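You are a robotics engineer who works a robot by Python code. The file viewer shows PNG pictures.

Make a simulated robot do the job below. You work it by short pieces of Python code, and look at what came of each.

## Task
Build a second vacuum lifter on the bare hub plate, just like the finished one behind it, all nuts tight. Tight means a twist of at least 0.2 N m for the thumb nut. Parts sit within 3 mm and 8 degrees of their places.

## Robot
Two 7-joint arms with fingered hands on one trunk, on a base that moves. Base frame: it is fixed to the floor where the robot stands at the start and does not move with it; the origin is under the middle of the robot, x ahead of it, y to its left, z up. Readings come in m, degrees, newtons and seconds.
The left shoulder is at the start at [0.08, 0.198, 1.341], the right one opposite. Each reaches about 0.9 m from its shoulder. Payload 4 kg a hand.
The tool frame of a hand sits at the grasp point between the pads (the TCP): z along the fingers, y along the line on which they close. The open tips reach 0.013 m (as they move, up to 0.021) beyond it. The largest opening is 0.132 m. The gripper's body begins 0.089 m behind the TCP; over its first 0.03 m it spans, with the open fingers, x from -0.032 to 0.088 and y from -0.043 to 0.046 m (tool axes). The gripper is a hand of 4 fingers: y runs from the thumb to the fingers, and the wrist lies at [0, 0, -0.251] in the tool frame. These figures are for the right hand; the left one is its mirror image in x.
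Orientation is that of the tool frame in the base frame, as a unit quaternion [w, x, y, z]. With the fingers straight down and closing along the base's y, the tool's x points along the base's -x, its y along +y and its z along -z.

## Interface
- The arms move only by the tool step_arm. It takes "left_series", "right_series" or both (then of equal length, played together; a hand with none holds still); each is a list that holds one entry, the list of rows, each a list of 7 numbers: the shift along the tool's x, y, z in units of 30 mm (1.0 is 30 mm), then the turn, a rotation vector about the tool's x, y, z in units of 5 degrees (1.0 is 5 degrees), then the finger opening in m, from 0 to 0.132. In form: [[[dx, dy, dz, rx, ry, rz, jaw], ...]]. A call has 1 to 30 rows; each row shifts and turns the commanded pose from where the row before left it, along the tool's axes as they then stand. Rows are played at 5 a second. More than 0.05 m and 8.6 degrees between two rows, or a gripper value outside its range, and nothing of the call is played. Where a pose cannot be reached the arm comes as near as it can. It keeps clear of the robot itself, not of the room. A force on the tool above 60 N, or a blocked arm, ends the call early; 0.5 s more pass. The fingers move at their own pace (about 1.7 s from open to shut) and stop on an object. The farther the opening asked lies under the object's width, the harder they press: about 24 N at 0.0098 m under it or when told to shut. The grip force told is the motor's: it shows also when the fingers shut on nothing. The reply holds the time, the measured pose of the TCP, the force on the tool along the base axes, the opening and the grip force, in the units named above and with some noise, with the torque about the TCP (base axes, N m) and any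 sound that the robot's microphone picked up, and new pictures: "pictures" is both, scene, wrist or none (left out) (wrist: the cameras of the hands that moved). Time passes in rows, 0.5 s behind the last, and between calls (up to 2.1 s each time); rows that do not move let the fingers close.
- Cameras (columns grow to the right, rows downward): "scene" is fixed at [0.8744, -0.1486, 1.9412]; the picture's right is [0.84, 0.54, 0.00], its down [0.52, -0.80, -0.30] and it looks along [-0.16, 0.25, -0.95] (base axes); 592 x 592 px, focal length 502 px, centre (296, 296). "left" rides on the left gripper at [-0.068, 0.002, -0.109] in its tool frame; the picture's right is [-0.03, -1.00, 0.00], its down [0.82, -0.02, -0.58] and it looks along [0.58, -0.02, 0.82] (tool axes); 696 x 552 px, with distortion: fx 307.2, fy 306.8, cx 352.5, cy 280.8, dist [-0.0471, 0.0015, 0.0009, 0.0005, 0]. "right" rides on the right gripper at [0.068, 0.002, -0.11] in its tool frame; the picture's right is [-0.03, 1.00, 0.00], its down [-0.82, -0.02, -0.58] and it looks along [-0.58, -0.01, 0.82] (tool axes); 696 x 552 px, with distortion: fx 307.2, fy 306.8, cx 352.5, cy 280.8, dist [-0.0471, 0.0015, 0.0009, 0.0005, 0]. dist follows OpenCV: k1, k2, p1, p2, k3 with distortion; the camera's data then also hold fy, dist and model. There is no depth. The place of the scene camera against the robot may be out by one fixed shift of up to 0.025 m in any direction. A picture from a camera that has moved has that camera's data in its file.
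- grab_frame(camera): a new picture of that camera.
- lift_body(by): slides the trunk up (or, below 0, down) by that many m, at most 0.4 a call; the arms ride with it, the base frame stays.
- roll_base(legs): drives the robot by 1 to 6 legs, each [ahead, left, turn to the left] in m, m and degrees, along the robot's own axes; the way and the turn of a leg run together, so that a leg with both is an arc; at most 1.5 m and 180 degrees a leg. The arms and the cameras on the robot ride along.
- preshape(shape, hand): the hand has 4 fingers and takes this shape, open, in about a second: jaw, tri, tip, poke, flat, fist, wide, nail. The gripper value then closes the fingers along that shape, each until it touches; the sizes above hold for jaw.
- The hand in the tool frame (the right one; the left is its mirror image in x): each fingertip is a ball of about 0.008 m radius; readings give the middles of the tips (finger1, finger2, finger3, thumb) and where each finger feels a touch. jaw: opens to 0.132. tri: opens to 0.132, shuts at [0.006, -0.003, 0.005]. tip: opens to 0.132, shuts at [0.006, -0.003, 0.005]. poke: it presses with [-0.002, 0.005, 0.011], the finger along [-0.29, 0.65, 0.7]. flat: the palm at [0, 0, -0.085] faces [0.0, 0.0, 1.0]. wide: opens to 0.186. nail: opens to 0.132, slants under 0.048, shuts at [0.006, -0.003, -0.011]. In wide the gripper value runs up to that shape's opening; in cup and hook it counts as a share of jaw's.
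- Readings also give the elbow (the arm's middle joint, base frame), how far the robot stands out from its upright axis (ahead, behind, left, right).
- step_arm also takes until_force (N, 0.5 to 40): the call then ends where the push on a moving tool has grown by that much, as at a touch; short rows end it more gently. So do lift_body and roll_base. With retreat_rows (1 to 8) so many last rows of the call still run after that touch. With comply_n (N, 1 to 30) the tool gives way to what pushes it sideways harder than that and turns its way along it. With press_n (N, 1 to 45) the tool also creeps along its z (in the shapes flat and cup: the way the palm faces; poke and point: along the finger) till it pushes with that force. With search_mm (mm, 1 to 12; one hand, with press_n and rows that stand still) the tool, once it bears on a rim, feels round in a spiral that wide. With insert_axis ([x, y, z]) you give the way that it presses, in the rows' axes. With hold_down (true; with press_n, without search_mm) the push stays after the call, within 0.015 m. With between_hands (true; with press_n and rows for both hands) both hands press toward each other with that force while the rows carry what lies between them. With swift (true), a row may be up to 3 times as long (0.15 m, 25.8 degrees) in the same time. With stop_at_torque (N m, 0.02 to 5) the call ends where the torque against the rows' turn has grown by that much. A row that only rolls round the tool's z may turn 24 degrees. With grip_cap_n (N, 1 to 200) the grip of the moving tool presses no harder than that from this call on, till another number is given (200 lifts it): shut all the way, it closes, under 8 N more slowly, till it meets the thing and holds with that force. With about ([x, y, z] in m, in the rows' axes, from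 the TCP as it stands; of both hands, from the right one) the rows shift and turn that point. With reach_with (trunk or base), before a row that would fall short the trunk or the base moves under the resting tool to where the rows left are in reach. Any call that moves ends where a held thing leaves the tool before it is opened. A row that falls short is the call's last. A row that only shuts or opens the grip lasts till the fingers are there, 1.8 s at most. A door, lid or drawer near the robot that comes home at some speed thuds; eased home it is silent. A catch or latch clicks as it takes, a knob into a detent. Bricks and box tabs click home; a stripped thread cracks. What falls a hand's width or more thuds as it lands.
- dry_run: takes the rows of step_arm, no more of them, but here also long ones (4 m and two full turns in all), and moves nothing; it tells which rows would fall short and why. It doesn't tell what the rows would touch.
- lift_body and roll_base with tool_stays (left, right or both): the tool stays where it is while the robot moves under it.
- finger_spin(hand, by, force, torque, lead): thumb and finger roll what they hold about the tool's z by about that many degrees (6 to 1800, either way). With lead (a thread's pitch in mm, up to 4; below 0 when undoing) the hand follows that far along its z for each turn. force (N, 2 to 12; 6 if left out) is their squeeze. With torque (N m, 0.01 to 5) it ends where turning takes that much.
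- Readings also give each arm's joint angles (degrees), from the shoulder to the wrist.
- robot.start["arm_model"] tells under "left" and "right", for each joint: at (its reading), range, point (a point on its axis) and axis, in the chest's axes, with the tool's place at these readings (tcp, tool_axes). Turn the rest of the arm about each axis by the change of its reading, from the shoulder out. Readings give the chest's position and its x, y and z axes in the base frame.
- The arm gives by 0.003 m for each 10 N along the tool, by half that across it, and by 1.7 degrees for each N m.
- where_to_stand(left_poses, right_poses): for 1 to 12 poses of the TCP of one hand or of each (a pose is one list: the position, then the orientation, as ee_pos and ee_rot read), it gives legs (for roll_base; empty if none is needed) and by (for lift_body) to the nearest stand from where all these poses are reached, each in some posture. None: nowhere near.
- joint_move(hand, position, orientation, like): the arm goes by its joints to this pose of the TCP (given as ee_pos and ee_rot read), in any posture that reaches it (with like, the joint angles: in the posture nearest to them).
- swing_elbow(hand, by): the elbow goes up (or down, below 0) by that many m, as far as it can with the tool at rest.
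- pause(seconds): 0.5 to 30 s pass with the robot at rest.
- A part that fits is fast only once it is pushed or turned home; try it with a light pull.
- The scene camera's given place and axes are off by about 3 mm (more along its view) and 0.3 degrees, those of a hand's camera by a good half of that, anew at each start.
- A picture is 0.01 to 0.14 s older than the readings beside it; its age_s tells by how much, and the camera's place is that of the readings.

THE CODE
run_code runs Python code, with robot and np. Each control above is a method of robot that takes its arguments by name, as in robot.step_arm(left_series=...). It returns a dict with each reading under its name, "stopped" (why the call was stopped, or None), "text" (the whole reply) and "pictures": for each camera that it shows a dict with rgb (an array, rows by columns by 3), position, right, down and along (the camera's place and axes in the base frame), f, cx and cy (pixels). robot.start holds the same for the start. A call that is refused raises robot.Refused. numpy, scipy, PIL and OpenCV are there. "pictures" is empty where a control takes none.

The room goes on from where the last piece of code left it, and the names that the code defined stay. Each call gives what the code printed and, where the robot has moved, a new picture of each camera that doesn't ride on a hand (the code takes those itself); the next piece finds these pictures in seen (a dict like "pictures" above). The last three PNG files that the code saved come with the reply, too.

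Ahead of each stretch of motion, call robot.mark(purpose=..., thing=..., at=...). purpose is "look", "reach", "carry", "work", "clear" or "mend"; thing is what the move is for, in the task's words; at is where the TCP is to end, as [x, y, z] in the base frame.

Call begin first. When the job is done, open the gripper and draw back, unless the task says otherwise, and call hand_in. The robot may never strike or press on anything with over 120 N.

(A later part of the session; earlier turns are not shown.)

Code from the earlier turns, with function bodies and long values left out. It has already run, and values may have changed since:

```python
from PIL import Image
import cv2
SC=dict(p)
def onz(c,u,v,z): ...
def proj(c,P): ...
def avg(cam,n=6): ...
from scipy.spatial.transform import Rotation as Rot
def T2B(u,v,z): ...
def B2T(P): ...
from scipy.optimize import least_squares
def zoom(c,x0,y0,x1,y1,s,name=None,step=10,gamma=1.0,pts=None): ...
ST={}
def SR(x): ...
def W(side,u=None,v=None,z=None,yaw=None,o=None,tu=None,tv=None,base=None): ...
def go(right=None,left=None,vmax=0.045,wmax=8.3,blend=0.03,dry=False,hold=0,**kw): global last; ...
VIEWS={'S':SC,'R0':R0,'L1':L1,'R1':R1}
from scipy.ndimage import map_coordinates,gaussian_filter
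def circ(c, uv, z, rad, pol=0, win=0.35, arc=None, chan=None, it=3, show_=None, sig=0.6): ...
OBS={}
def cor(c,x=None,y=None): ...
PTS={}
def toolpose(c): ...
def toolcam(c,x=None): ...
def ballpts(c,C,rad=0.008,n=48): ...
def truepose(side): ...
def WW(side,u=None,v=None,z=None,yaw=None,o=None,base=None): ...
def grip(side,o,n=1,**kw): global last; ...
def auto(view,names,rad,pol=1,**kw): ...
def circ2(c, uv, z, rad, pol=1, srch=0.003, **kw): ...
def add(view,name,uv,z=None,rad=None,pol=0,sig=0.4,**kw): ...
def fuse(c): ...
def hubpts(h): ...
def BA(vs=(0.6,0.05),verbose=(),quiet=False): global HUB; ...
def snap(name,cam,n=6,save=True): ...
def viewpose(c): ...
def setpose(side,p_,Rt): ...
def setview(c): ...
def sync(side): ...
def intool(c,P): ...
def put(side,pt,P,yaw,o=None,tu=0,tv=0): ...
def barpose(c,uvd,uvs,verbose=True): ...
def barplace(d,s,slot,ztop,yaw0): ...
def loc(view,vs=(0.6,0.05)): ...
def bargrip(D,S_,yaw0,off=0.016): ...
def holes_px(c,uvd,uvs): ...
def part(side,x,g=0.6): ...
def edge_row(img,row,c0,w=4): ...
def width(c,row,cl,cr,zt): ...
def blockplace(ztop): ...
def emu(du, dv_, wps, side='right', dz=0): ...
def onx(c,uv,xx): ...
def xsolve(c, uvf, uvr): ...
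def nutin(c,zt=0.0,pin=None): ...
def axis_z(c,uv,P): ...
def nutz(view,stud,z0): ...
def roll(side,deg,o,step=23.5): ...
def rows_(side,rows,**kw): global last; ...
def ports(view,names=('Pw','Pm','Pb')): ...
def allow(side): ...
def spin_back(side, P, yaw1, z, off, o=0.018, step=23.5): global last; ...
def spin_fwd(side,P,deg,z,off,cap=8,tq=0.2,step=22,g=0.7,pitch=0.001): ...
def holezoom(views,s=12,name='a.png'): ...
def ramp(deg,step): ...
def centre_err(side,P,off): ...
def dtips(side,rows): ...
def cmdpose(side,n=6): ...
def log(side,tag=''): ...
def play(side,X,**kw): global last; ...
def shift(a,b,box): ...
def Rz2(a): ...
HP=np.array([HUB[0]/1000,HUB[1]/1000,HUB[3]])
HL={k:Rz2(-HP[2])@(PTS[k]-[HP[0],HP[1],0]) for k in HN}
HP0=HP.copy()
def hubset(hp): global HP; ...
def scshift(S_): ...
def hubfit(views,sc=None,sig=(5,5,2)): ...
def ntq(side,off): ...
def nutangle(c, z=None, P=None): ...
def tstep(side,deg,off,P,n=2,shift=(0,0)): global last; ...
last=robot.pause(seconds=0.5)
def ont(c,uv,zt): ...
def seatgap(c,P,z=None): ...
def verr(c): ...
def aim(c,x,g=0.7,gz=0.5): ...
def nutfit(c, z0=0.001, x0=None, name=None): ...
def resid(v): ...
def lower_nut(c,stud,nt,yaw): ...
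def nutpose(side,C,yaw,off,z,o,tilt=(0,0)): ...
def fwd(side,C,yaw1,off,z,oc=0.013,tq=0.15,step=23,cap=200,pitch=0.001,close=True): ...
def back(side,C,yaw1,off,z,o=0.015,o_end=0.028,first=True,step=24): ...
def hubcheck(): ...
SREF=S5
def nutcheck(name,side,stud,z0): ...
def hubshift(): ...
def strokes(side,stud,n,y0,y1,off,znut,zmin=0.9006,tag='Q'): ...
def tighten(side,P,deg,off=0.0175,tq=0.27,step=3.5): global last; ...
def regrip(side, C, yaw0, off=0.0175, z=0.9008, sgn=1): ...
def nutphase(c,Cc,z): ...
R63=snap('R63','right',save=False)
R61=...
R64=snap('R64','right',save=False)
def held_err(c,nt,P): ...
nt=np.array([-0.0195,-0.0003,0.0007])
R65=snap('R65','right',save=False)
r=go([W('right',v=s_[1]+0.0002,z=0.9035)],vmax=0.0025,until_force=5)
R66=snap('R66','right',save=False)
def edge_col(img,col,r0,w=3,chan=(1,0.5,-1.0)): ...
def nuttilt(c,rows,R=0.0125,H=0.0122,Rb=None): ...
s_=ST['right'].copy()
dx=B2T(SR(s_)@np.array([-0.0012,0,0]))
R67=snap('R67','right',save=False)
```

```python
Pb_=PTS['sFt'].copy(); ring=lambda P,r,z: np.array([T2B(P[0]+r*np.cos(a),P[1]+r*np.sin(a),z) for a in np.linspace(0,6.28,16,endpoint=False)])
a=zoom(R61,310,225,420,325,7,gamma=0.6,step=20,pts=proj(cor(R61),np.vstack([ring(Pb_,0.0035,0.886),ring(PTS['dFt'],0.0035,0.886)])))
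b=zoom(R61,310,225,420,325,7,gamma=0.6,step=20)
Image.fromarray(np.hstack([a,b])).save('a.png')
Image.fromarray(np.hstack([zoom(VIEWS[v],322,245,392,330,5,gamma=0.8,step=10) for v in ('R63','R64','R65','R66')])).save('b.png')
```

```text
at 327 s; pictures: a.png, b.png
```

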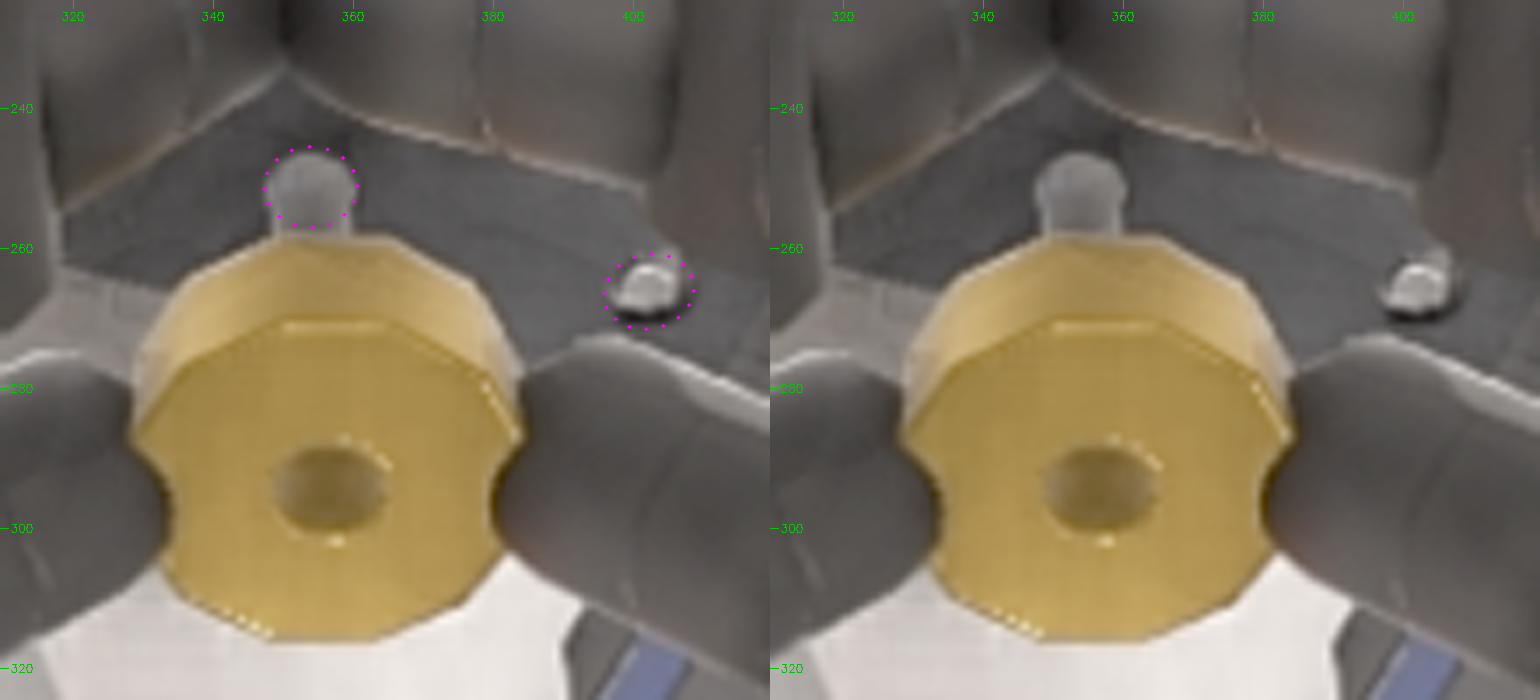

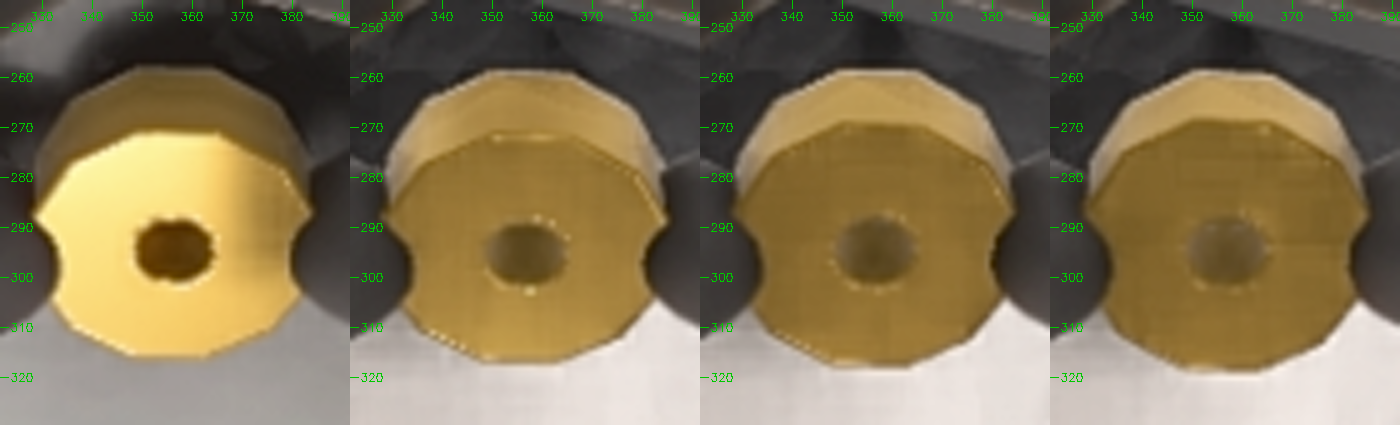

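```python
def prism(c,x0,R=0.01285,H=0.0124,fixR=True,name=None,zprior=None):
    tc=toolcam(c); img=c['rgb'].astype(float); chans=[gaussian_filter(img[...,k],0.5) for k in range(3)]
    def model(x):
        Rm=Rot.from_euler('ZYX',[0,x[3],x[4]],degrees=True).as_matrix(); a=np.radians(x[5]+15+30*np.arange(13)); Vv=np.c_[np.cos(a),np.sin(a),0*a]*x[6]/1000
        A=[];B=[]
        for i in range(12):
            m=(Vv[i]+Vv[i+1])/2; am=np.degrees(np.arctan2(m[1],m[0]))
            if abs(abs(am)-90)<20 or abs(abs(am)-120)<12: continue
            for zz in ([0,H] if abs(am)<45 else [0]):
                for t in (0.25,0.5,0.75): A.append(Vv[i]*(1-t)+Vv[i+1]*t+[0,0,zz]); B.append(Vv[i+1]-Vv[i])
        A=np.array(A)@Rm.T+np.array(x[:3])/1000; B=np.array(B)@Rm.T
        q=proj(tc,A); t=proj(tc,A+B*0.01)-q; n=np.c_[-t[:,1],t[:,0]]; return q,n/np.linalg.norm(n,axis=1)[:,None]
    x=np.r_[x0,R*1000]
    for w in (3,2,1.5):
        q,n=model(x); s=np.linspace(-w,w,41); S_=q[:,None]+n[:,None]*s[None,:,None]
        G=sum(np.gradient(map_coordinates(ch,[S_[...,1],S_[...,0]],order=3),axis=1)**2*wt for ch,wt in zip(chans,(1,1,1)))
        E=q+n*s[G.argmax(1)][:,None]
        def f(y):
            q2,n2=model(np.r_[y[:5],x[5]+np.clip(y[5]-x[5],-2,2),y[6]])
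            if len(q2)!=len(E): return np.ones(len(E)+2)*9
            return np.r_[((q2-E)*n).sum(1)/0.3,(y[6]-R*1000)/(0.01 if fixR else 1),0 if zprior is None else (y[2]-zprior)/0.1]
        r_=least_squares(f,x,loss='soft_l1'); x=r_.x
    Rm=Rot.from_euler('ZYX',[0,x[3],x[4]],degrees=True).as_matrix(); bot=x[:3]+Rm@[0,0,H*1000]
    print('top',x[:3].round(2),'pitch %.1f roll %.1f spin %.1f R %.2f'%tuple(x[3:]),'bottom',bot.round(2),'med res %.2f'%np.median(abs(r_.fun)))
    if name: zoom(c,300,int(q[:,1].mean())-50,420,int(q[:,1].mean())+55,7,name,gamma=0.7,pts=model(x)[0])
    return x,bot/1000
x63,_=prism(R63,[-19,-0.4,0.7,0,0,0],fixR=False,zprior=0.9); RN=x63[6]/1000
prism(R61,[-19,-0.4,0.7,0,0,0],R=RN);prism(R64,[-19.4,-0.4,0.7,0,0,0],R=RN);prism(R65,[-19,-0.4,0.2,-4,0,0],R=RN);prism(R66,[-18.7,-0.3,0,-6,0,0],R=RN);x67,b67=prism(R67,[-18.7,-0.3,0,-6,0,0],R=RN,name='a.png')
```

```text
top [-19.06  -0.47   0.91] pitch -3.3 roll 0.6 spin 3.2 R 12.47 bottom [-19.77  -0.59  13.29] med res 0.66
top [-17.74  -0.53  -0.73] pitch -5.9 roll -0.7 spin 1.9 R 12.47 bottom [-19.    -0.39  11.6 ] med res 0.67
top [-17.65  -0.35  -1.5 ] pitch -5.9 roll -0.6 spin 1.7 R 12.47 bottom [-18.92  -0.23  10.83] med res 0.64
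top [-16.25  -0.31  -2.74] pitch -10.3 roll 0.3 spin 3.8 R 12.47 bottom [-18.47  -0.37   9.46] med res 0.57
top [-15.42  -0.13  -3.84] pitch -12.7 roll -0.3 spin 4.1 R 12.47 bottom [-18.15  -0.06   8.25] med res 0.49
top [-16.02  -0.18  -3.35] pitch -10.5 roll 0.1 spin 5.2 R 12.47 bottom [-18.27  -0.21   8.84] med res 0.49
at 327 s; pictures: a.png
```

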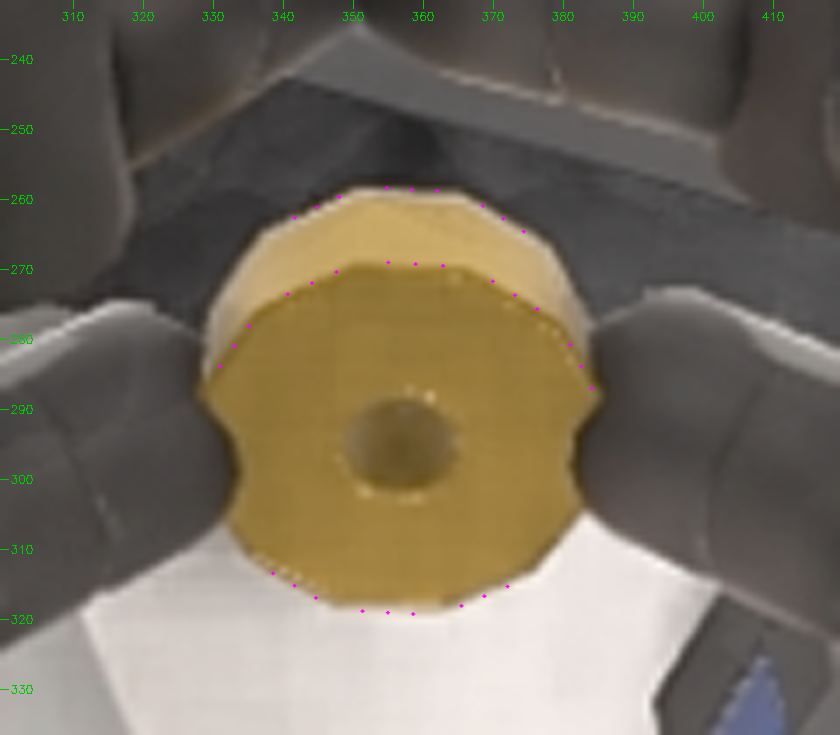

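```python
robot.mark(purpose='mend',thing='third thumb nut',at=list(T2B(0.8185,-0.169,0.905)))
nb=np.array([-0.0204,-0.0002,0.0115]); x0=ST['right'].copy()
Rn=SR(x0)@Rot.from_euler('y',6,degrees=True).as_matrix(); pn=T2B(*x0[:3])+SR(x0)@nb+[0,0,0.0025]-Rn@nb
setpose('right',pn,Rn); x=ST['right'].copy(); ST['right']=x0; print(x)
xm=x0.copy(); xm[2]+=0.0025
go([xm,x],vmax=0.002,wmax=3,blend=0.0005); log('right')
R68=snap('R68','right',save=False); auto('R68',['h1'],0.0017,sig=0.25); auto('R68',['sRt'],0.0021,-1,sig=0.4,srch=0.0015); auto('R68',['dRt'],0.0019,-1,sig=0.5,srch=0.0015); loc('R68')
prism(R68,[-18.7,-0.3,0,-6,0,0],R=RN,name='a.png'); e=held_err(R68,nb,PTS['sFt'])
```

```text
[  0.8180495   -0.16775989   0.91512502 111.96493003  -5.55686662  -2.24680623   0.012     ]
t 328.2 stop None
 right T[ 0.8188 -0.1673  0.9151] rpy[ -0.1   6.  112. ] F[-0.3 -0.2 -0.4] M[-0.02  0.02  0.  ] open 0.0174 grip 13.4 q[-30  25  32  46 128 129 -40]
  | right joints allow a turn about the tool's z of: [220.0, -140.0]
  err mm right [ 0.7  0.5 -0. ] rows 5
   meas-cmd  [ 1.3 -0.  -1. ]
R68 h1 [431.6 189.9] [ 0.7918 -0.199 ] d 3.3 rms 0.04 good 1.00
R68 sRt [567.4 146.9] [ 0.7563 -0.2367] d 4.0 rms 0.03 good 1.00
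R68 dRt [512.6 202.5] [ 0.7558 -0.2087] d 3.8 rms 0.08 good 1.00
R68 dv [ 0.97 -0.2  -0.03  0.    0.01  0.01] {'h1': [0.1, -0.1], 'sRt': [-0.0, 0.0], 'dRt': [-0.2, 0.2]}
top [-16.98  -0.28  -1.88] pitch -8.9 roll -2.3 spin 0.3 R 12.47 bottom [-18.9    0.23  10.36] med res 0.96
   part - target [-0.5  0.5  1.3]
at 328 s; pictures: scene, a.png
```

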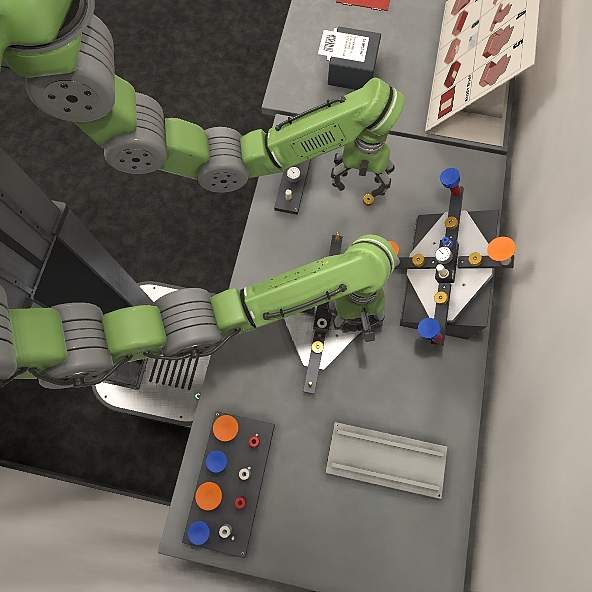

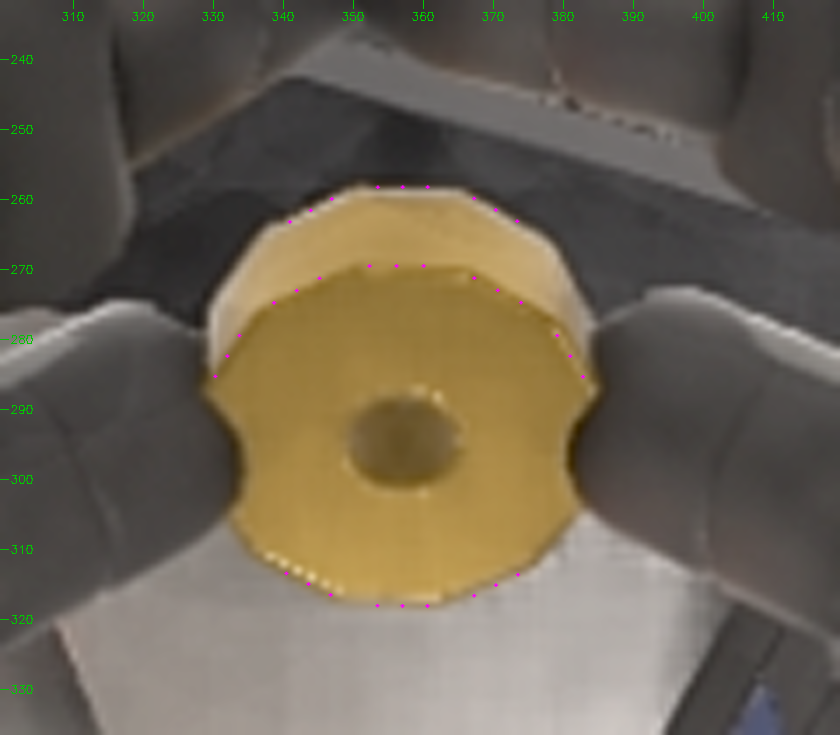

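```python
s_=ST['right'].copy(); y=W('right',s_[0]+0.0002,s_[1]-0.0005)
r=go([y,W('right',z=s_[2]-0.011,base=y)],vmax=0.002,blend=0.0002,until_force=3)
if r['stopped']: setpose('right',*cmdpose('right',4))
log('right')
R69=snap('R69','right',save=False); auto('R69',['h1'],0.0017,sig=0.25); auto('R69',['sRt'],0.0021,-1,sig=0.4,srch=0.0015); loc('R69')
prism(R69,[-18.7,-0.3,0,-6,0,0],R=RN,name='a.png'); e=held_err(R69,nb,PTS['sFt'])
```

```text
t 329.7 stop stopped in row 5 (right hand): the force on the tool changed by as much as was asked; the commanded pose now lies on the row's line, as far along as the tool got
 right T[ 0.8192 -0.1683  0.9145] rpy[ -0.1   6.  112. ] F[ 0.3 -0.3  0. ] M[0.02 0.   0.  ] open 0.0174 grip 13.2 q[-30  25  32  46 128 129 -40]
  | right joints allow a turn about the tool's z of: [210.0, -140.0] | stopped in row 5 (right hand): the force on the tool changed by as much as was asked; the commanded pose now lies on the row's line, as far along as the tool got
  err mm right [0. 0. 0.] rows 8
   meas-cmd  [ 0.4 -0.3  1.2]
R69 h1 [432.1 191.8] [ 0.7906 -0.199 ] d 3.4 rms 0.03 good 1.00
R69 sRt [568.7 149.1] [ 0.7549 -0.2369] d 4.1 rms 0.03 good 1.00
R69 dv [ 0.07 -0.7   0.4   0.01 -0.   -0.  ] {'h1': [0.1, -0.0], 'sRt': [-0.2, -0.0]}
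top [-16.3    0.    -2.63] pitch -10.9 roll -0.6 spin 4.4 R 12.47 bottom [-18.65   0.13   9.54] med res 0.40
   part - target [-0.1 -0.2  0.6]
at 330 s; pictures: scene, a.png
```

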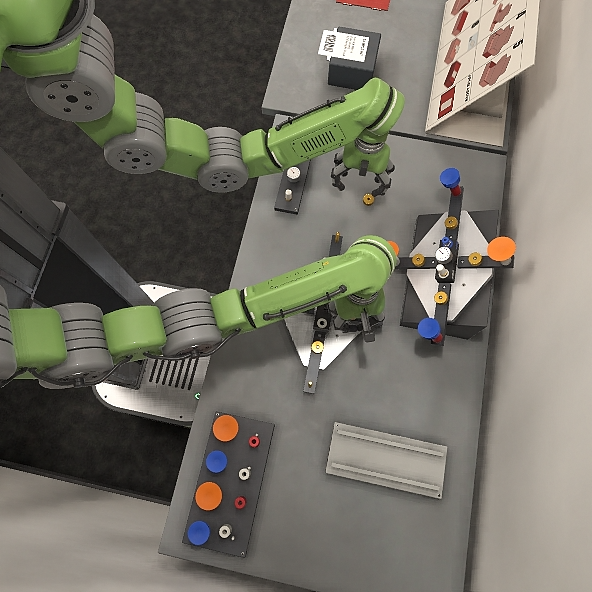

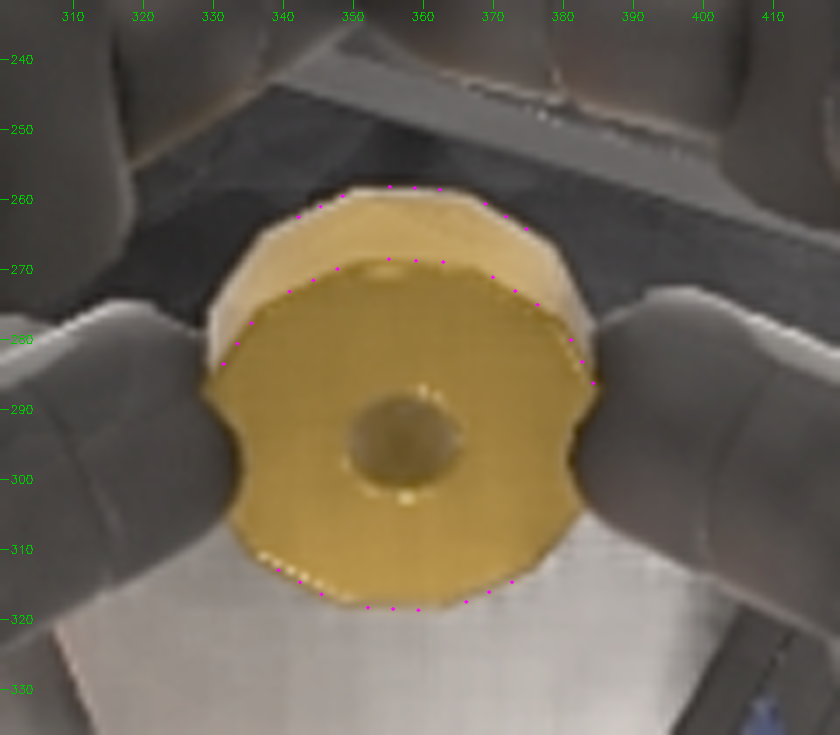

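```python
def crops(items,h=40,s=5,name='a.png',gamma=0.8):
    ims=[]
    for v,uv in items:
        img=np.pad(VIEWS[v]['rgb'],((h,h),(h,h),(0,0)),mode='edge'); u0,v0=int(uv[0]),int(uv[1]); sub=img[v0:v0+2*h,u0:u0+2*h]
        im=cv2.resize((255*(sub/255.)**gamma).astype(np.uint8),None,fx=s,fy=s,interpolation=cv2.INTER_CUBIC); cv2.putText(im,v,(4,16),0,0.5,(0,255,0),1); ims.append(im)
    n=3; ims+=[ims[0]*0]*(-len(ims)%n)
    Image.fromarray(np.vstack([np.hstack(ims[i:i+n]) for i in range(0,len(ims),n)])).save(name)
crops([('R23',(396,25)),('R29',(287,28)),('R32',(355,213)),('R54',(356,215)),('R60',(356,255)),('L4',(403,212))])
```

```text
at 330 s; pictures: a.png
```

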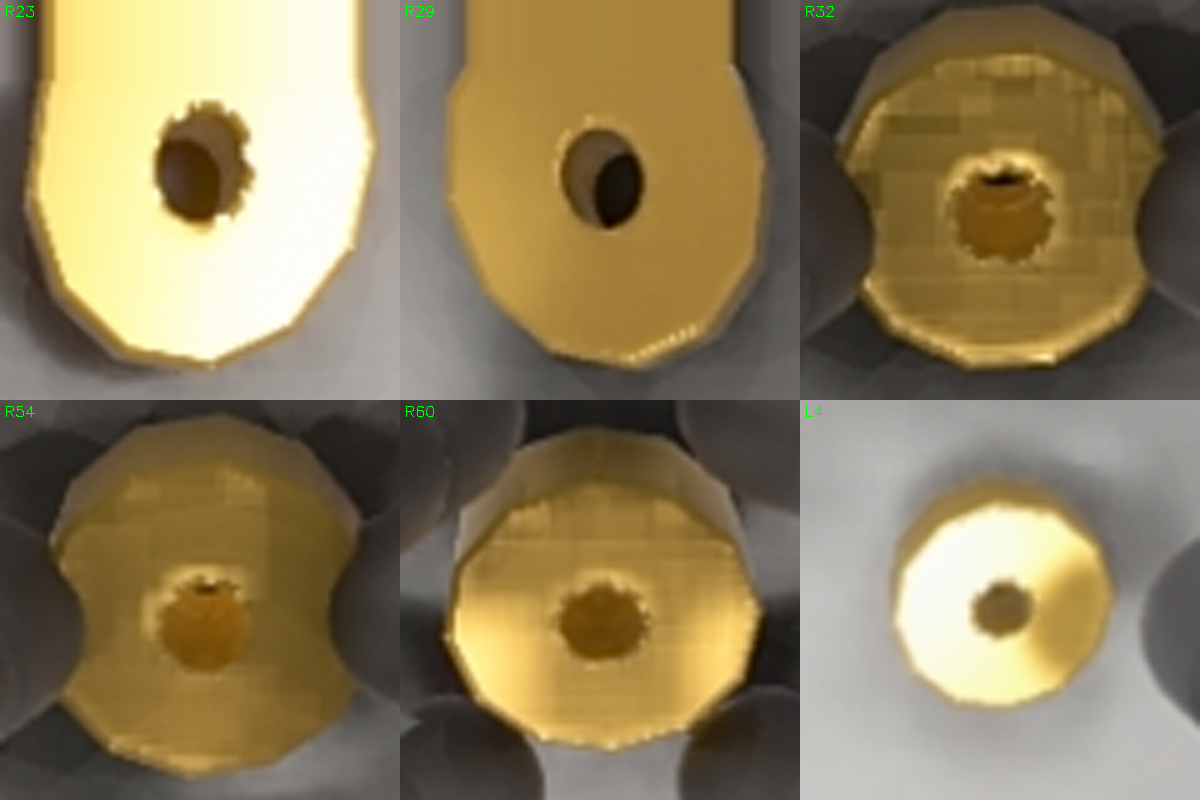

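```python
def nearedge(v,row,z):
    c=VIEWS[v]; rw=edge_col(c['rgb'],357,row,w=2,chan=(1,0.6,0)); P_=B2T(onz(cor(c),357,rw,z)); xa=B2T(viewpose(c)[1][:,0])[:2]; xa/=np.linalg.norm(xa); return rw,P_,xa
rw,P_,xa=nearedge('R63',258,0.8637); o=circ2(cor(R63),(356.3,294.5),0.8762,0.0034,1,srch=0.001); print('on table',rw,(P_[:2]-o[1])@xa*1000)
for v in ('R64','R65','R66','R67','R69'):
    rw,P_,xa=nearedge(v,258.4,PTS['sFt'][2]); print(v,round(rw,2),'near edge - stud along x',((P_-PTS['sFt'])[:2]@xa*1000).round(2), VIEWS[v]['dv'].round(2))
# first contacts of the nuts that went on
print(PTS['sFt'],PTS['sNt'],HL['sFt'])
for v,n in (('R55','sFt'),('R20','sFt'),('L1','sFt')):
    print(v,(proj(cor(VIEWS[v]),T2B(*(PTS[n] if v=='R55' else Rz2(HP0[2])@HL[n]+[HP0[0],HP0[1],0])))[0]-OBS[v,n][0]).round(2))
Image.fromarray(R69['rgb']).save('a.png')
```

```text
on table 258.05049148623164 11.443877194079276
R64 258.35 near edge - stud along x 13.09 [ 0.4   0.47  0.63 -0.01  0.    0.01]
R65 258.28 near edge - stud along x 13.3 [ 0.41 -0.24  0.28  0.    0.01 -0.  ]
R66 258.72 near edge - stud along x 13.92 [ 0.11  0.    0.29 -0.    0.    0.  ]
R67 258.66 near edge - stud along x 13.26 [ 0.29 -0.8   0.53  0.01 -0.    0.  ]
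R69 258.27 near edge - stud along x 12.88 [ 0.07 -0.7   0.4   0.01 -0.   -0.  ]
[ 0.81206623 -0.15110075  0.8991557 ] [ 0.69605574 -0.15305959  0.8991557 ] [0.05801351 0.         0.8991557 ]
R55 [-0.27 -0.14]
R20 [0.22 0.39]
L1 [-0.57 -0.1 ]
at 330 s; pictures: a.png
```

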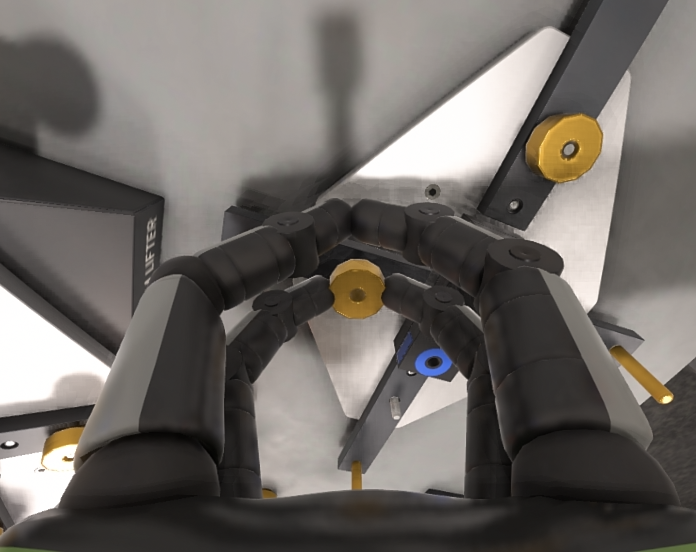

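```python
s_=ST['right'].copy(); go([W('right',s_[0]-0.0003,s_[1]+0.0009,s_[2]+0.0008)],vmax=0.002); log('right')
R70=snap('R70','right',save=False); auto('R70',['h1'],0.0017,sig=0.25); auto('R70',['sRt'],0.0021,-1,sig=0.4,srch=0.0015); loc('R70'); e=held_err(R70,nb,PTS['sFt'])
xa=B2T(SR(ST['right'])[:,0])[:2]; print('along x',e[:2]@xa*1000)
if -2.1<e[:2]@xa*1000<-0.7:
    s_=ST['right'].copy(); r=go([W('right',z=s_[2]-0.011)],vmax=0.002,until_force=3)
    if r['stopped']: setpose('right',*cmdpose('right',4))
    log('right')
    R71=snap('R71','right',save=False); auto('R71',['h1'],0.0017,sig=0.25); auto('R71',['sRt'],0.0021,-1,sig=0.4,srch=0.0015); loc('R71')
    prism(R71,[-18.7,-0.3,0,-6,0,0],R=RN,name='a.png'); e=held_err(R71,nb,PTS['sFt'])
```

```text
t 330.0 stop None
 right T[ 0.8168 -0.1672  0.9143] rpy[ -0.1   6.  112. ] F[-0.  -0.9  0.9] M[0.   0.   0.01] open 0.0174 grip 13.5 q[-30  24  32  46 128 129 -40]
  | right joints allow a turn about the tool's z of: [210.0, -140.0]
  err mm right [-1.3  0.2  0.8] rows 1
   meas-cmd  [-0.3 -0.4  0.2]
R70 h1 [431.3 190.2] [ 0.7904 -0.199 ] d 3.4 rms 0.03 good 1.00
R70 sRt [567.9 147. ] [ 0.7547 -0.2368] d 4.1 rms 0.00 good 1.00
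R70 dv [-0.15 -0.77  0.14  0.01 -0.   -0.01] {'h1': [0.1, -0.0], 'sRt': [-0.1, -0.1]}
   part - target [-1.   0.5  0.5]
along x -0.781205441921041
t 332.0 stop stopped in row 8 (right hand): the force on the tool changed by as much as was asked; the commanded pose now lies on the row's line, as far along as the tool got
 right T[ 0.8186 -0.1661  0.9032] rpy[ -0.1   6.  112. ] F[ 2.1  1.2 -0.4] M[ 0.02 -0.02 -0.02] open 0.0174 grip 13.3 q[-30  25  30  46 129 127 -38]
  | right joints allow a turn about the tool's z of: [210.0, -140.0] | stopped in row 8 (right hand): the force on the tool changed by as much as was asked; the commanded pose now lies on the row's line, as far along as the tool got
  err mm right [0. 0. 0.] rows 8
   meas-cmd  [ 0.5  1.1 -1.6]
R71 h1 [436.7 192.2] [ 0.7916 -0.1986] d 3.4 rms 0.05 good 1.00
R71 sRt [584.6 146.6] [ 0.7563 -0.2361] d 4.0 rms 0.03 good 1.00
R71 dv [ 0.82 -0.46 -0.66  0.01  0.02 -0.  ] {'h1': [0.0, 0.0], 'sRt': [0.0, -0.1]}
top [-16.46  -0.29  -2.37] pitch -11.1 roll -1.2 spin 2.8 R 12.47 bottom [-18.84  -0.04   9.79] med res 0.50
   part - target [-1.1  1.6 -8.7]
at 332 s; pictures: scene, a.png
```

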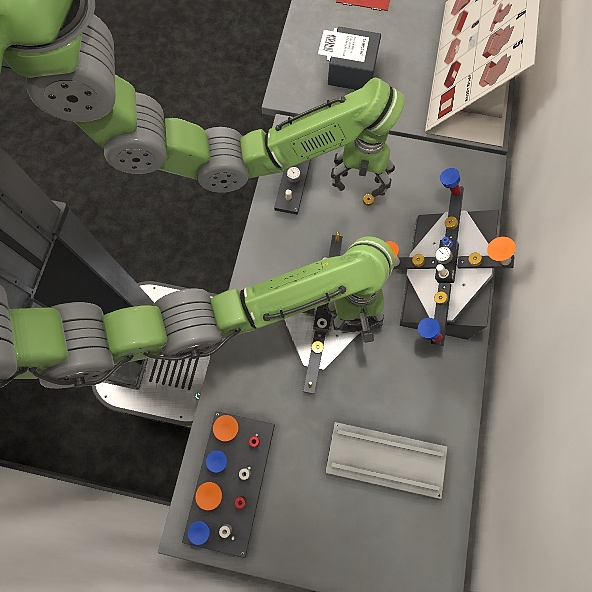

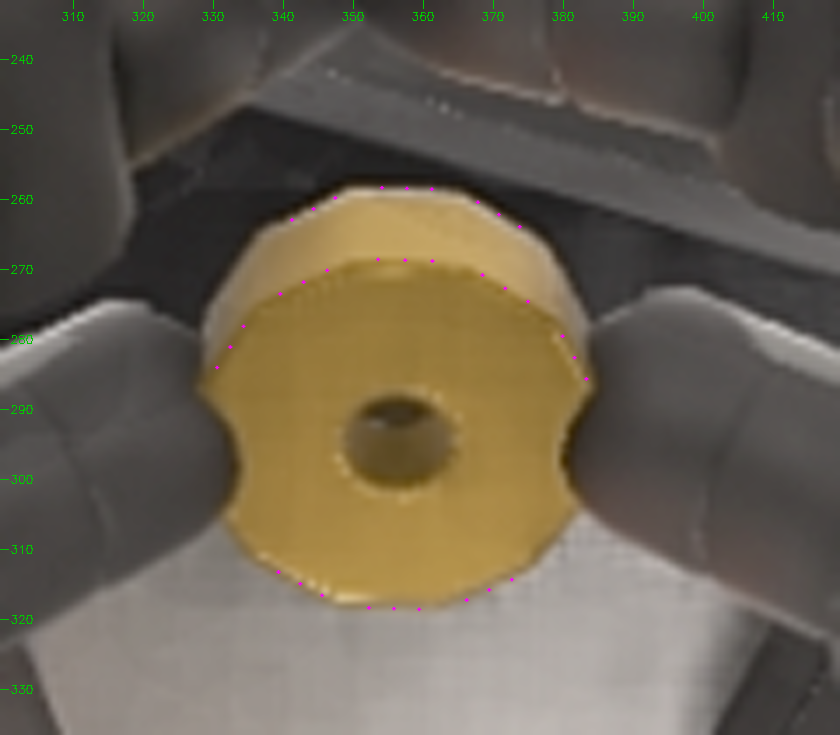

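```python
import inspect
c=snap('C0','right'); s=snap('S_C0','scene') if False else None
g=robot.grab_frame(camera='scene'); Image.fromarray(g['pictures']['scene']['rgb']).resize((1184,1184),Image.BICUBIC).save('scene.png')
print(last['text'])
print({k:np.round(v,4) for k,v in PTS.items()})
```

```text
t: 332.0
left_ee_pos: [0.672, 0.4117, 0.9319]
left_ee_rot: [0.0, 0.825, -0.565, 0.0]
left_ft_force: [0.0, 0.0, -0.3]
left_ft_torque: [-0.02, 0.02, 0.01]
left_opening: 0.0605
left_grasp_force: 0.1
left_shape: jaw
left_fingertips: [[-0.0182, 0.0386, 0.0053], [0.0182, 0.0375, 0.0051], [0.0181, -0.0384, 0.0052], [-0.0184, -0.0391, 0.0047]]
left_joint angles: [19.7, 13.0, 25.9, 78.0, 110.3, 159.1, -89.6]
left_elbow: [0.4536, 0.2175, 1.0795]
right_ee_pos: [0.8235, 0.1397, 0.9032]
right_ee_rot: [0.02, 0.916, -0.397, 0.048]
right_ft_force: [1.5, 1.9, -0.4]
right_ft_torque: [0.03, -0.01, -0.02]
right_opening: 0.0174
right_grasp_force: 13.3
right_shape: tip
right_fingertips: [[0.0174, 0.0041, 0.0], [-0.017, 0.0173, 0.0052], [-0.018, -0.018, 0.0042], [0.0178, -0.0078, 0.0012]]
right_touch: [-, [-0.019, 0.0121, 0.0049], [-0.018, -0.0115, 0.0037], -]
right_joint angles: [-29.7, 24.8, 30.4, 45.8, 128.9, 126.9, -38.2]
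right_elbow: [0.6104, -0.0846, 1.1354]
right joints allow a turn about the tool's z of: [210.0, -140.0]
trunk travel left (down, up): [-0.761, 0.079]
robot x, y, heading: [0.3157, -0.1076, 21.4]
stands out: [0.62, 0.275, 0.449, 0.288]
chest position: [0.3227, -0.1032, 1.3519]
chest axes: [[0.9314, 0.3641, -0.0031], [-0.3641, 0.9314, -0.0015], [0.0023, 0.0025, 1.0]]
stopped in row 8 (right hand): the force on the tool changed by as much as was asked; the commanded pose now lies on the row's line, as far along as the tool got
{'A1d': array([ 0.8587, -0.3777,  0.8941]), 'A1s': array([ 0.8586, -0.4056,  0.8944]), 'A2d': array([ 0.9067, -0.3758,  0.8946]), 'A2s': array([ 0.9068, -0.4037,  0.8945]), 'A3d': array([ 0.9632, -0.3629,  0.8943]), 'A3s': array([ 0.9632, -0.3909,  0.8942]), 'A4d': array([ 1.0203, -0.3742,  0.8943]), 'A4s': array([ 1.0192, -0.4022,  0.8942]), 'N1': array([ 0.742 , -0.4441,  0.8762]), 'SR1': array([ 0.6713, -0.4479,  0.9063]), 'SW1': array([ 0.667 , -0.5101,  0.9062]), 'rk': array([ 0.8261, -0.3819,  0.8764]), 'N3': array([ 0.8308, -0.543 ,  0.8762]), 'Bw': array([ 0.8806, -0.5539,  0.8863]), 'Bm': array([ 0.9135, -0.551 ,  0.8862]), 'sNt': array([ 0.6961, -0.1531,  0.8992]), 'sNb': array([ 0.6961, -0.1531,  0.8764]), 'dNt': array([ 0.7241, -0.1526,  0.885 ]), 'bLt': array([ 0.7538, -0.1351,  0.8857]), 'bRt': array([ 0.7543, -0.1691,  0.8857]), 'dFt': array([ 0.784 , -0.1516,  0.885 ]), 'h1': array([ 0.7909, -0.1996,  0.8766]), 'h2': array([ 0.7172, -0.1046,  0.8766]), 'dRt': array([ 0.755 , -0.2091,  0.885 ]), 'sRt': array([ 0.7555, -0.2372,  0.8992]), 'sLt': array([ 0.7526, -0.067 ,  0.8992]), 'dLt': array([ 0.7531, -0.095 ,  0.885 ]), 'sFt': array([ 0.8121, -0.1511,  0.8992]), 'Bb': array([ 0.9464, -0.548 ,  0.8864]), 'SR2': array([ 0.6716, -0.561 ,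  0.9062]), 'rk2': array([ 1.0476, -0.4674,  0.8571]), 'N4old': array([0.7446, 0.1208, 0.8762]), 'N2': array([ 0.7745, -0.5305,  0.8762]), 'Pw': array([ 0.7552, -0.1848,  0.8997]), 'Pm': array([ 0.7542, -0.1513,  0.8997]), 'Pb': array([ 0.7542, -0.1187,  0.8997]), 'N4': array([0.8019, 0.1379, 0.8762])}
at 332 s; pictures: C0.png, scene.png
```

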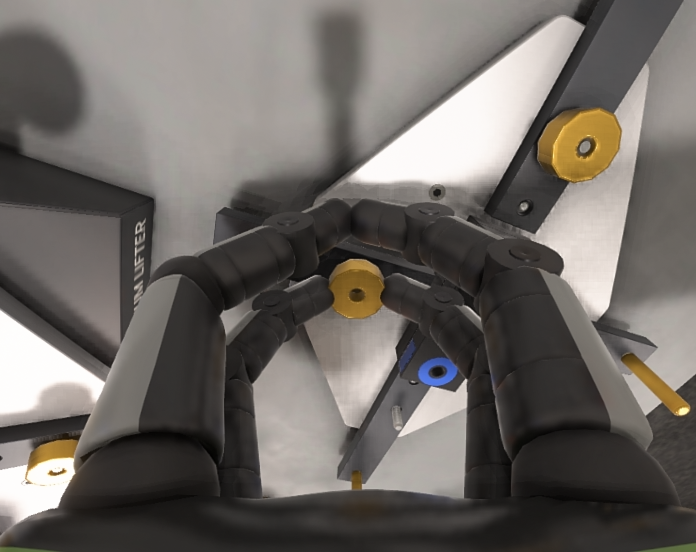

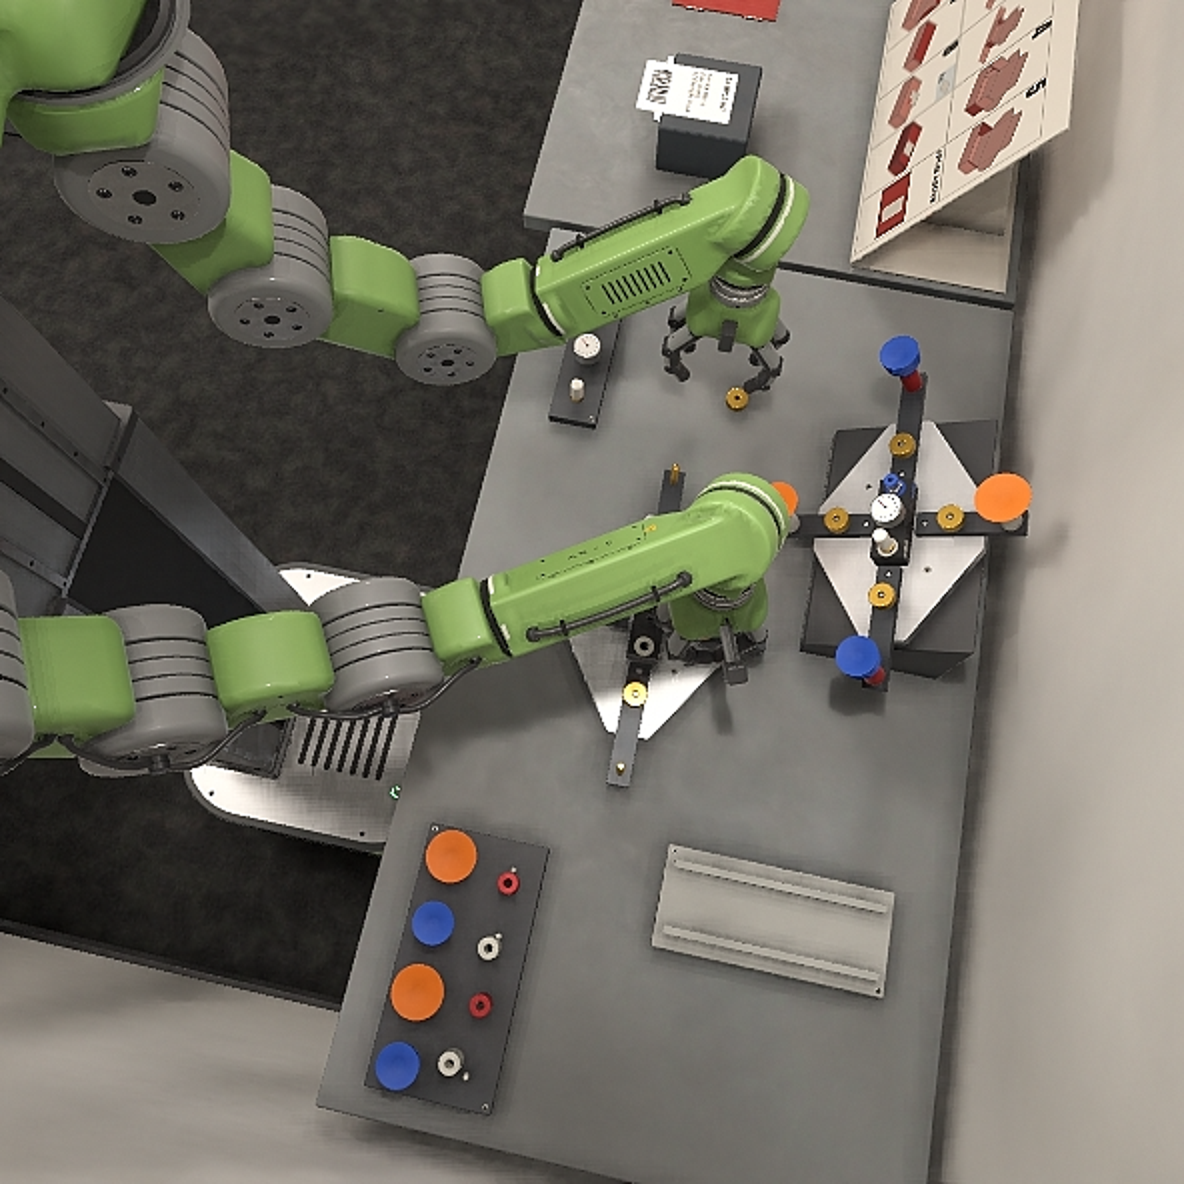

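```python
P=PTS['sFt']; C=P[:2].copy()
h=nutz('C0','sFt',0.904)
robot.mark(purpose='work',thing='thumb nut on the far stud',at=T2B(*nutpose('right',C,118,-0.0125,0.9058,0.028)[:3]).tolist())
x1=nutpose('right',C,118,-0.0125,0.9058,0.028)
x0=W('right',o=0.028)
r=play('right',[x0,(x0+x1)/2,x1]); log('right'); centre_err('right',P,-0.0125)
h=nutcheck('Q%d'%len(VIEWS),'right','sFt',0.904); Image.fromarray(list(VIEWS.values())[-1]['rgb']).save('b.png')
hubshift()
```

```text
hole [356.5 294.8] 6.8 (np.float64(0.03947333714863013), np.float64(1.0)) -> [ 0.8126 -0.1509  0.9048]
t 333.7 stop None
 right T[ 0.8178 -0.1635  0.9058] rpy[  0.1   0.  118. ] F[-0.1  1.   0.1] M[-0.01 -0.02 -0.01] open 0.0277 grip 0.1 q[-27  25  30  46 135 126 -45]
  | right joints allow a turn about the tool's z of: [220.0, -130.0]
   meas-cmd  [ 0.7 -1.6 -0.3]
stud in tool [-14.3  -0.2] tcp z 0.9055
hole [357.9 284.1] 6.7 (np.float64(0.0467816771579292), np.float64(1.0)) -> [ 0.8116 -0.1514  0.9033]
   pins shift px [0.1, 3.35, 0.16, 9.0]
at 334 s; pictures: scene, a.png, b.png
```

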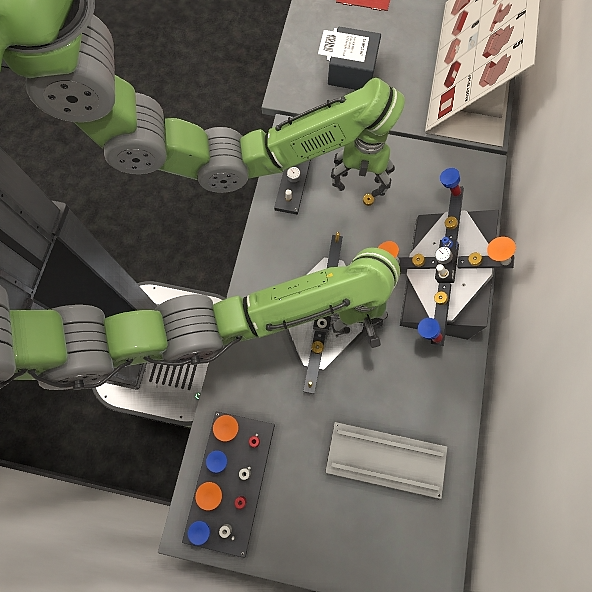

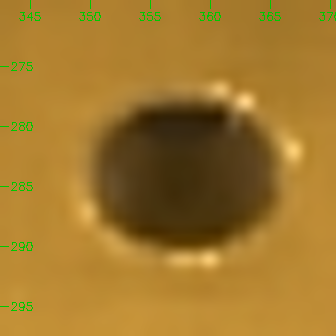

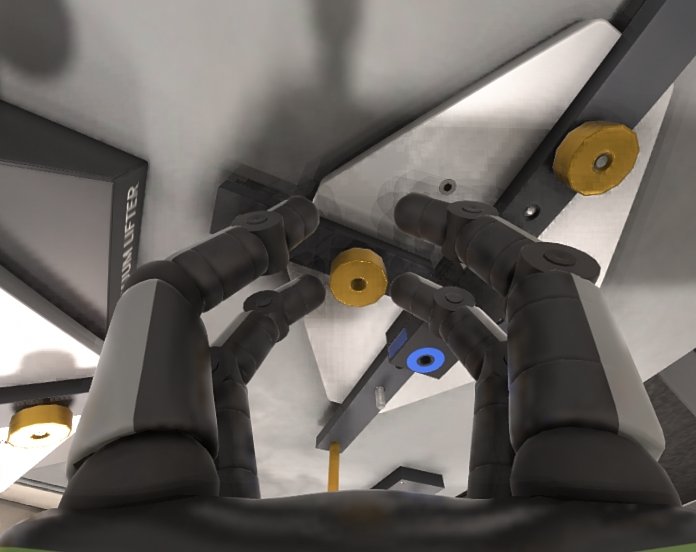

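```python
off=-0.0125
r=fwd('right',C,-88,off,0.9058,oc=0.0125); centre_err('right',P,off); log('right','fwd')
nm='Q%d'%len(VIEWS); h=nutcheck(nm,'right','sFt',0.9033); Image.fromarray(VIEWS[nm]['rgb']).save('b.png'); znut=axis_z(VIEWS[nm],h[0],P)[2]; print(znut)
hubshift()
```

```text
t 336.8 stop None
 right T[ 0.8118 -0.1401  0.9041] rpy[ -0.3  -0.4 -88.4] F[-1.4 -4.2 -1. ] M[-0.01  0.    0.01] open 0.0158 grip 7.9 q[-30  36   7  62 131 132 160]
  | right joints allow a turn about the tool's z of: [10.0, -340.0]
[[0.0176, 0.0051, -0.0001], [-0.018, 0.0163, 0.0054], [-0.0177, -0.0159, 0.0051], [0.0175, -0.0091, 0.002]] [None, [-0.0178, 0.0105, 0.0045], [-0.0151, -0.012, 0.0045], None]
stud in tool [-11.3  -0.2] tcp z 0.9039
   meas-cmd fwd [ 0.4 -1.1 -1.3]
Q85 h2 [135.3 155.3] [ 0.7173 -0.1044] d 3.4 rms 0.04 good 1.00
Q85 dLt [202.5 132.4] [ 0.753  -0.0947] d 3.8 rms 0.11 good 1.00
Q85 dv [ 0.09  0.28 -0.05 -0.   -0.01  0.01] {'h2': [-0.1, -0.1], 'dLt': [0.3, 0.4]}
hole [356.6 280.4] 6.6 (np.float64(0.04713571583895648), np.float64(1.0)) -> [ 0.8122 -0.1511  0.9035]
0.9035
   pins shift px [0.11, 3.68, 9.0, 9.0]
at 337 s; pictures: scene, a.png, b.png
```

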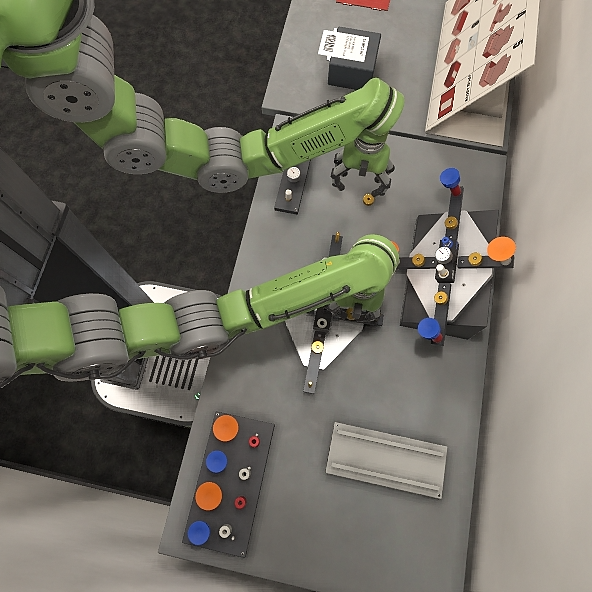

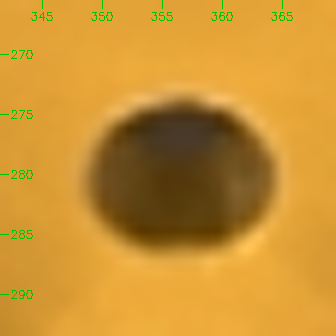

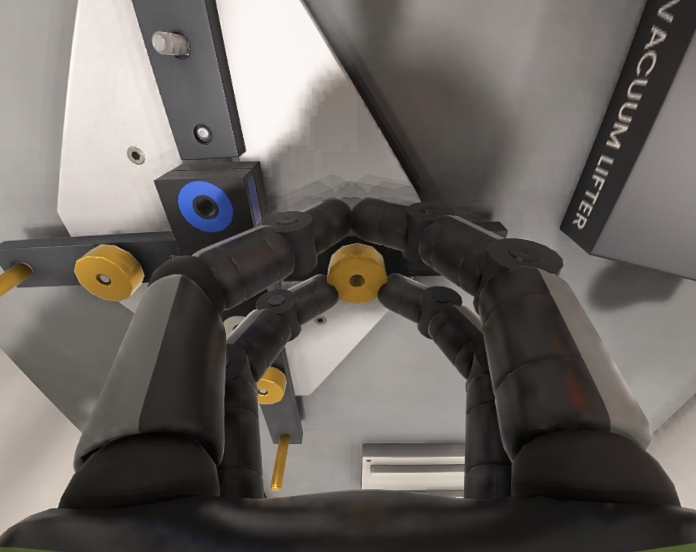

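```python
def hubshift():
    S_=avg('scene',3); out=[]
    for l in [(0,0.166),(0.113,0),(0,-0.166),(-0.113,0)]:
        uv=proj(cor(SC),T2B(*(Rz2(HP[2])@[l[0],l[1],0.9]+[HP[0],HP[1],0])))[0].astype(int)
        try: out.append(round(float(np.linalg.norm(shift(SREF,S_,(uv[0]-9,uv[1]-9,uv[0]+9,uv[1]+9)))),2))
        except Exception as e: out.append(9.)
    print('   pins shift px',out); return min(out)
off=-0.013
znut=strokes('right','sFt',3,118,-88,off,znut); print(znut)
Image.fromarray(list(VIEWS.values())[-1]['rgb']).save('b.png')
```

```text
t 340.7 stop None
 right T[ 0.8212 -0.1623  0.9043] rpy[  0.1   0.  118. ] F[ 0.6 -0.1  1.2] M[ 0.01 -0.    0.  ] open 0.0273 grip 0.1 q[-27  26  29  46 135 126 -45]
  | right joints allow a turn about the tool's z of: [220.0, -130.0]
   meas-cmd back [ 2.8 -0.1 -1. ]
   pins shift px [0.09, 5.13, 0.2, 9.0]
t 343.8 stop None
 right T[ 0.8107 -0.1401  0.9039] rpy[ -0.1  -0.2 -88.3] F[ 1.1 -3.5  0.5] M[-0.04 -0.01  0.03] open 0.0127 grip 0.1 q[-30  36   6  62 132 132 160]
  | right joints allow a turn about the tool's z of: [10.0, -340.0]
[[0.0173, 0.0137, 0.0051], [-0.0176, 0.016, 0.0061], [-0.0184, -0.0158, 0.006], [0.0182, -0.0138, 0.0055]] [None, [-0.0164, 0.0108, 0.0066], [-0.0163, -0.0102, 0.0057], None]
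stud in tool [-11.2   0.2] tcp z 0.9031
   meas-cmd fwd [-0.1 -1.8 -1.6]
Q86 h2 [135.8 156.8] [ 0.7173 -0.1052] d 3.4 rms 0.03 good 1.00
Q86 dLt [203.4 134. ] [ 0.753  -0.0954] d 3.8 rms 0.09 good 0.94
Q86 dv [ 0.05 -0.35 -0.41  0.01 -0.01  0.01] {'h2': [-0.2, -0.2], 'dLt': [0.4, 0.4]}
hole [357.  281.3] 6.5 (np.float64(0.04213190586056055), np.float64(1.0)) -> [ 0.812  -0.1511  0.9025]
   pins shift px [0.11, 3.94, 9.0, 9.0]
t 346.1 stop stopped in row 8 (right hand): the held thing left the tool; the commanded pose is now the measured one
 right T[ 0.8142 -0.1492  0.9044] rpy[0.1 0.1 7.7] F[-0.9  0.   0.4] M[-0.02  0.02  0.  ] open 0.0153 grip 0.1 q[-29  31  16  57 132 131  64]
  | right joints allow a turn about the tool's z of: [110.0, -240.0] | stopped in row 8 (right hand): the held thing left the tool; the commanded pose is now the measured one
   meas-cmd back [1.  0.7 0.2]
STOP after back
0.9025
at 346 s; pictures: scene, a.png, b.png
```

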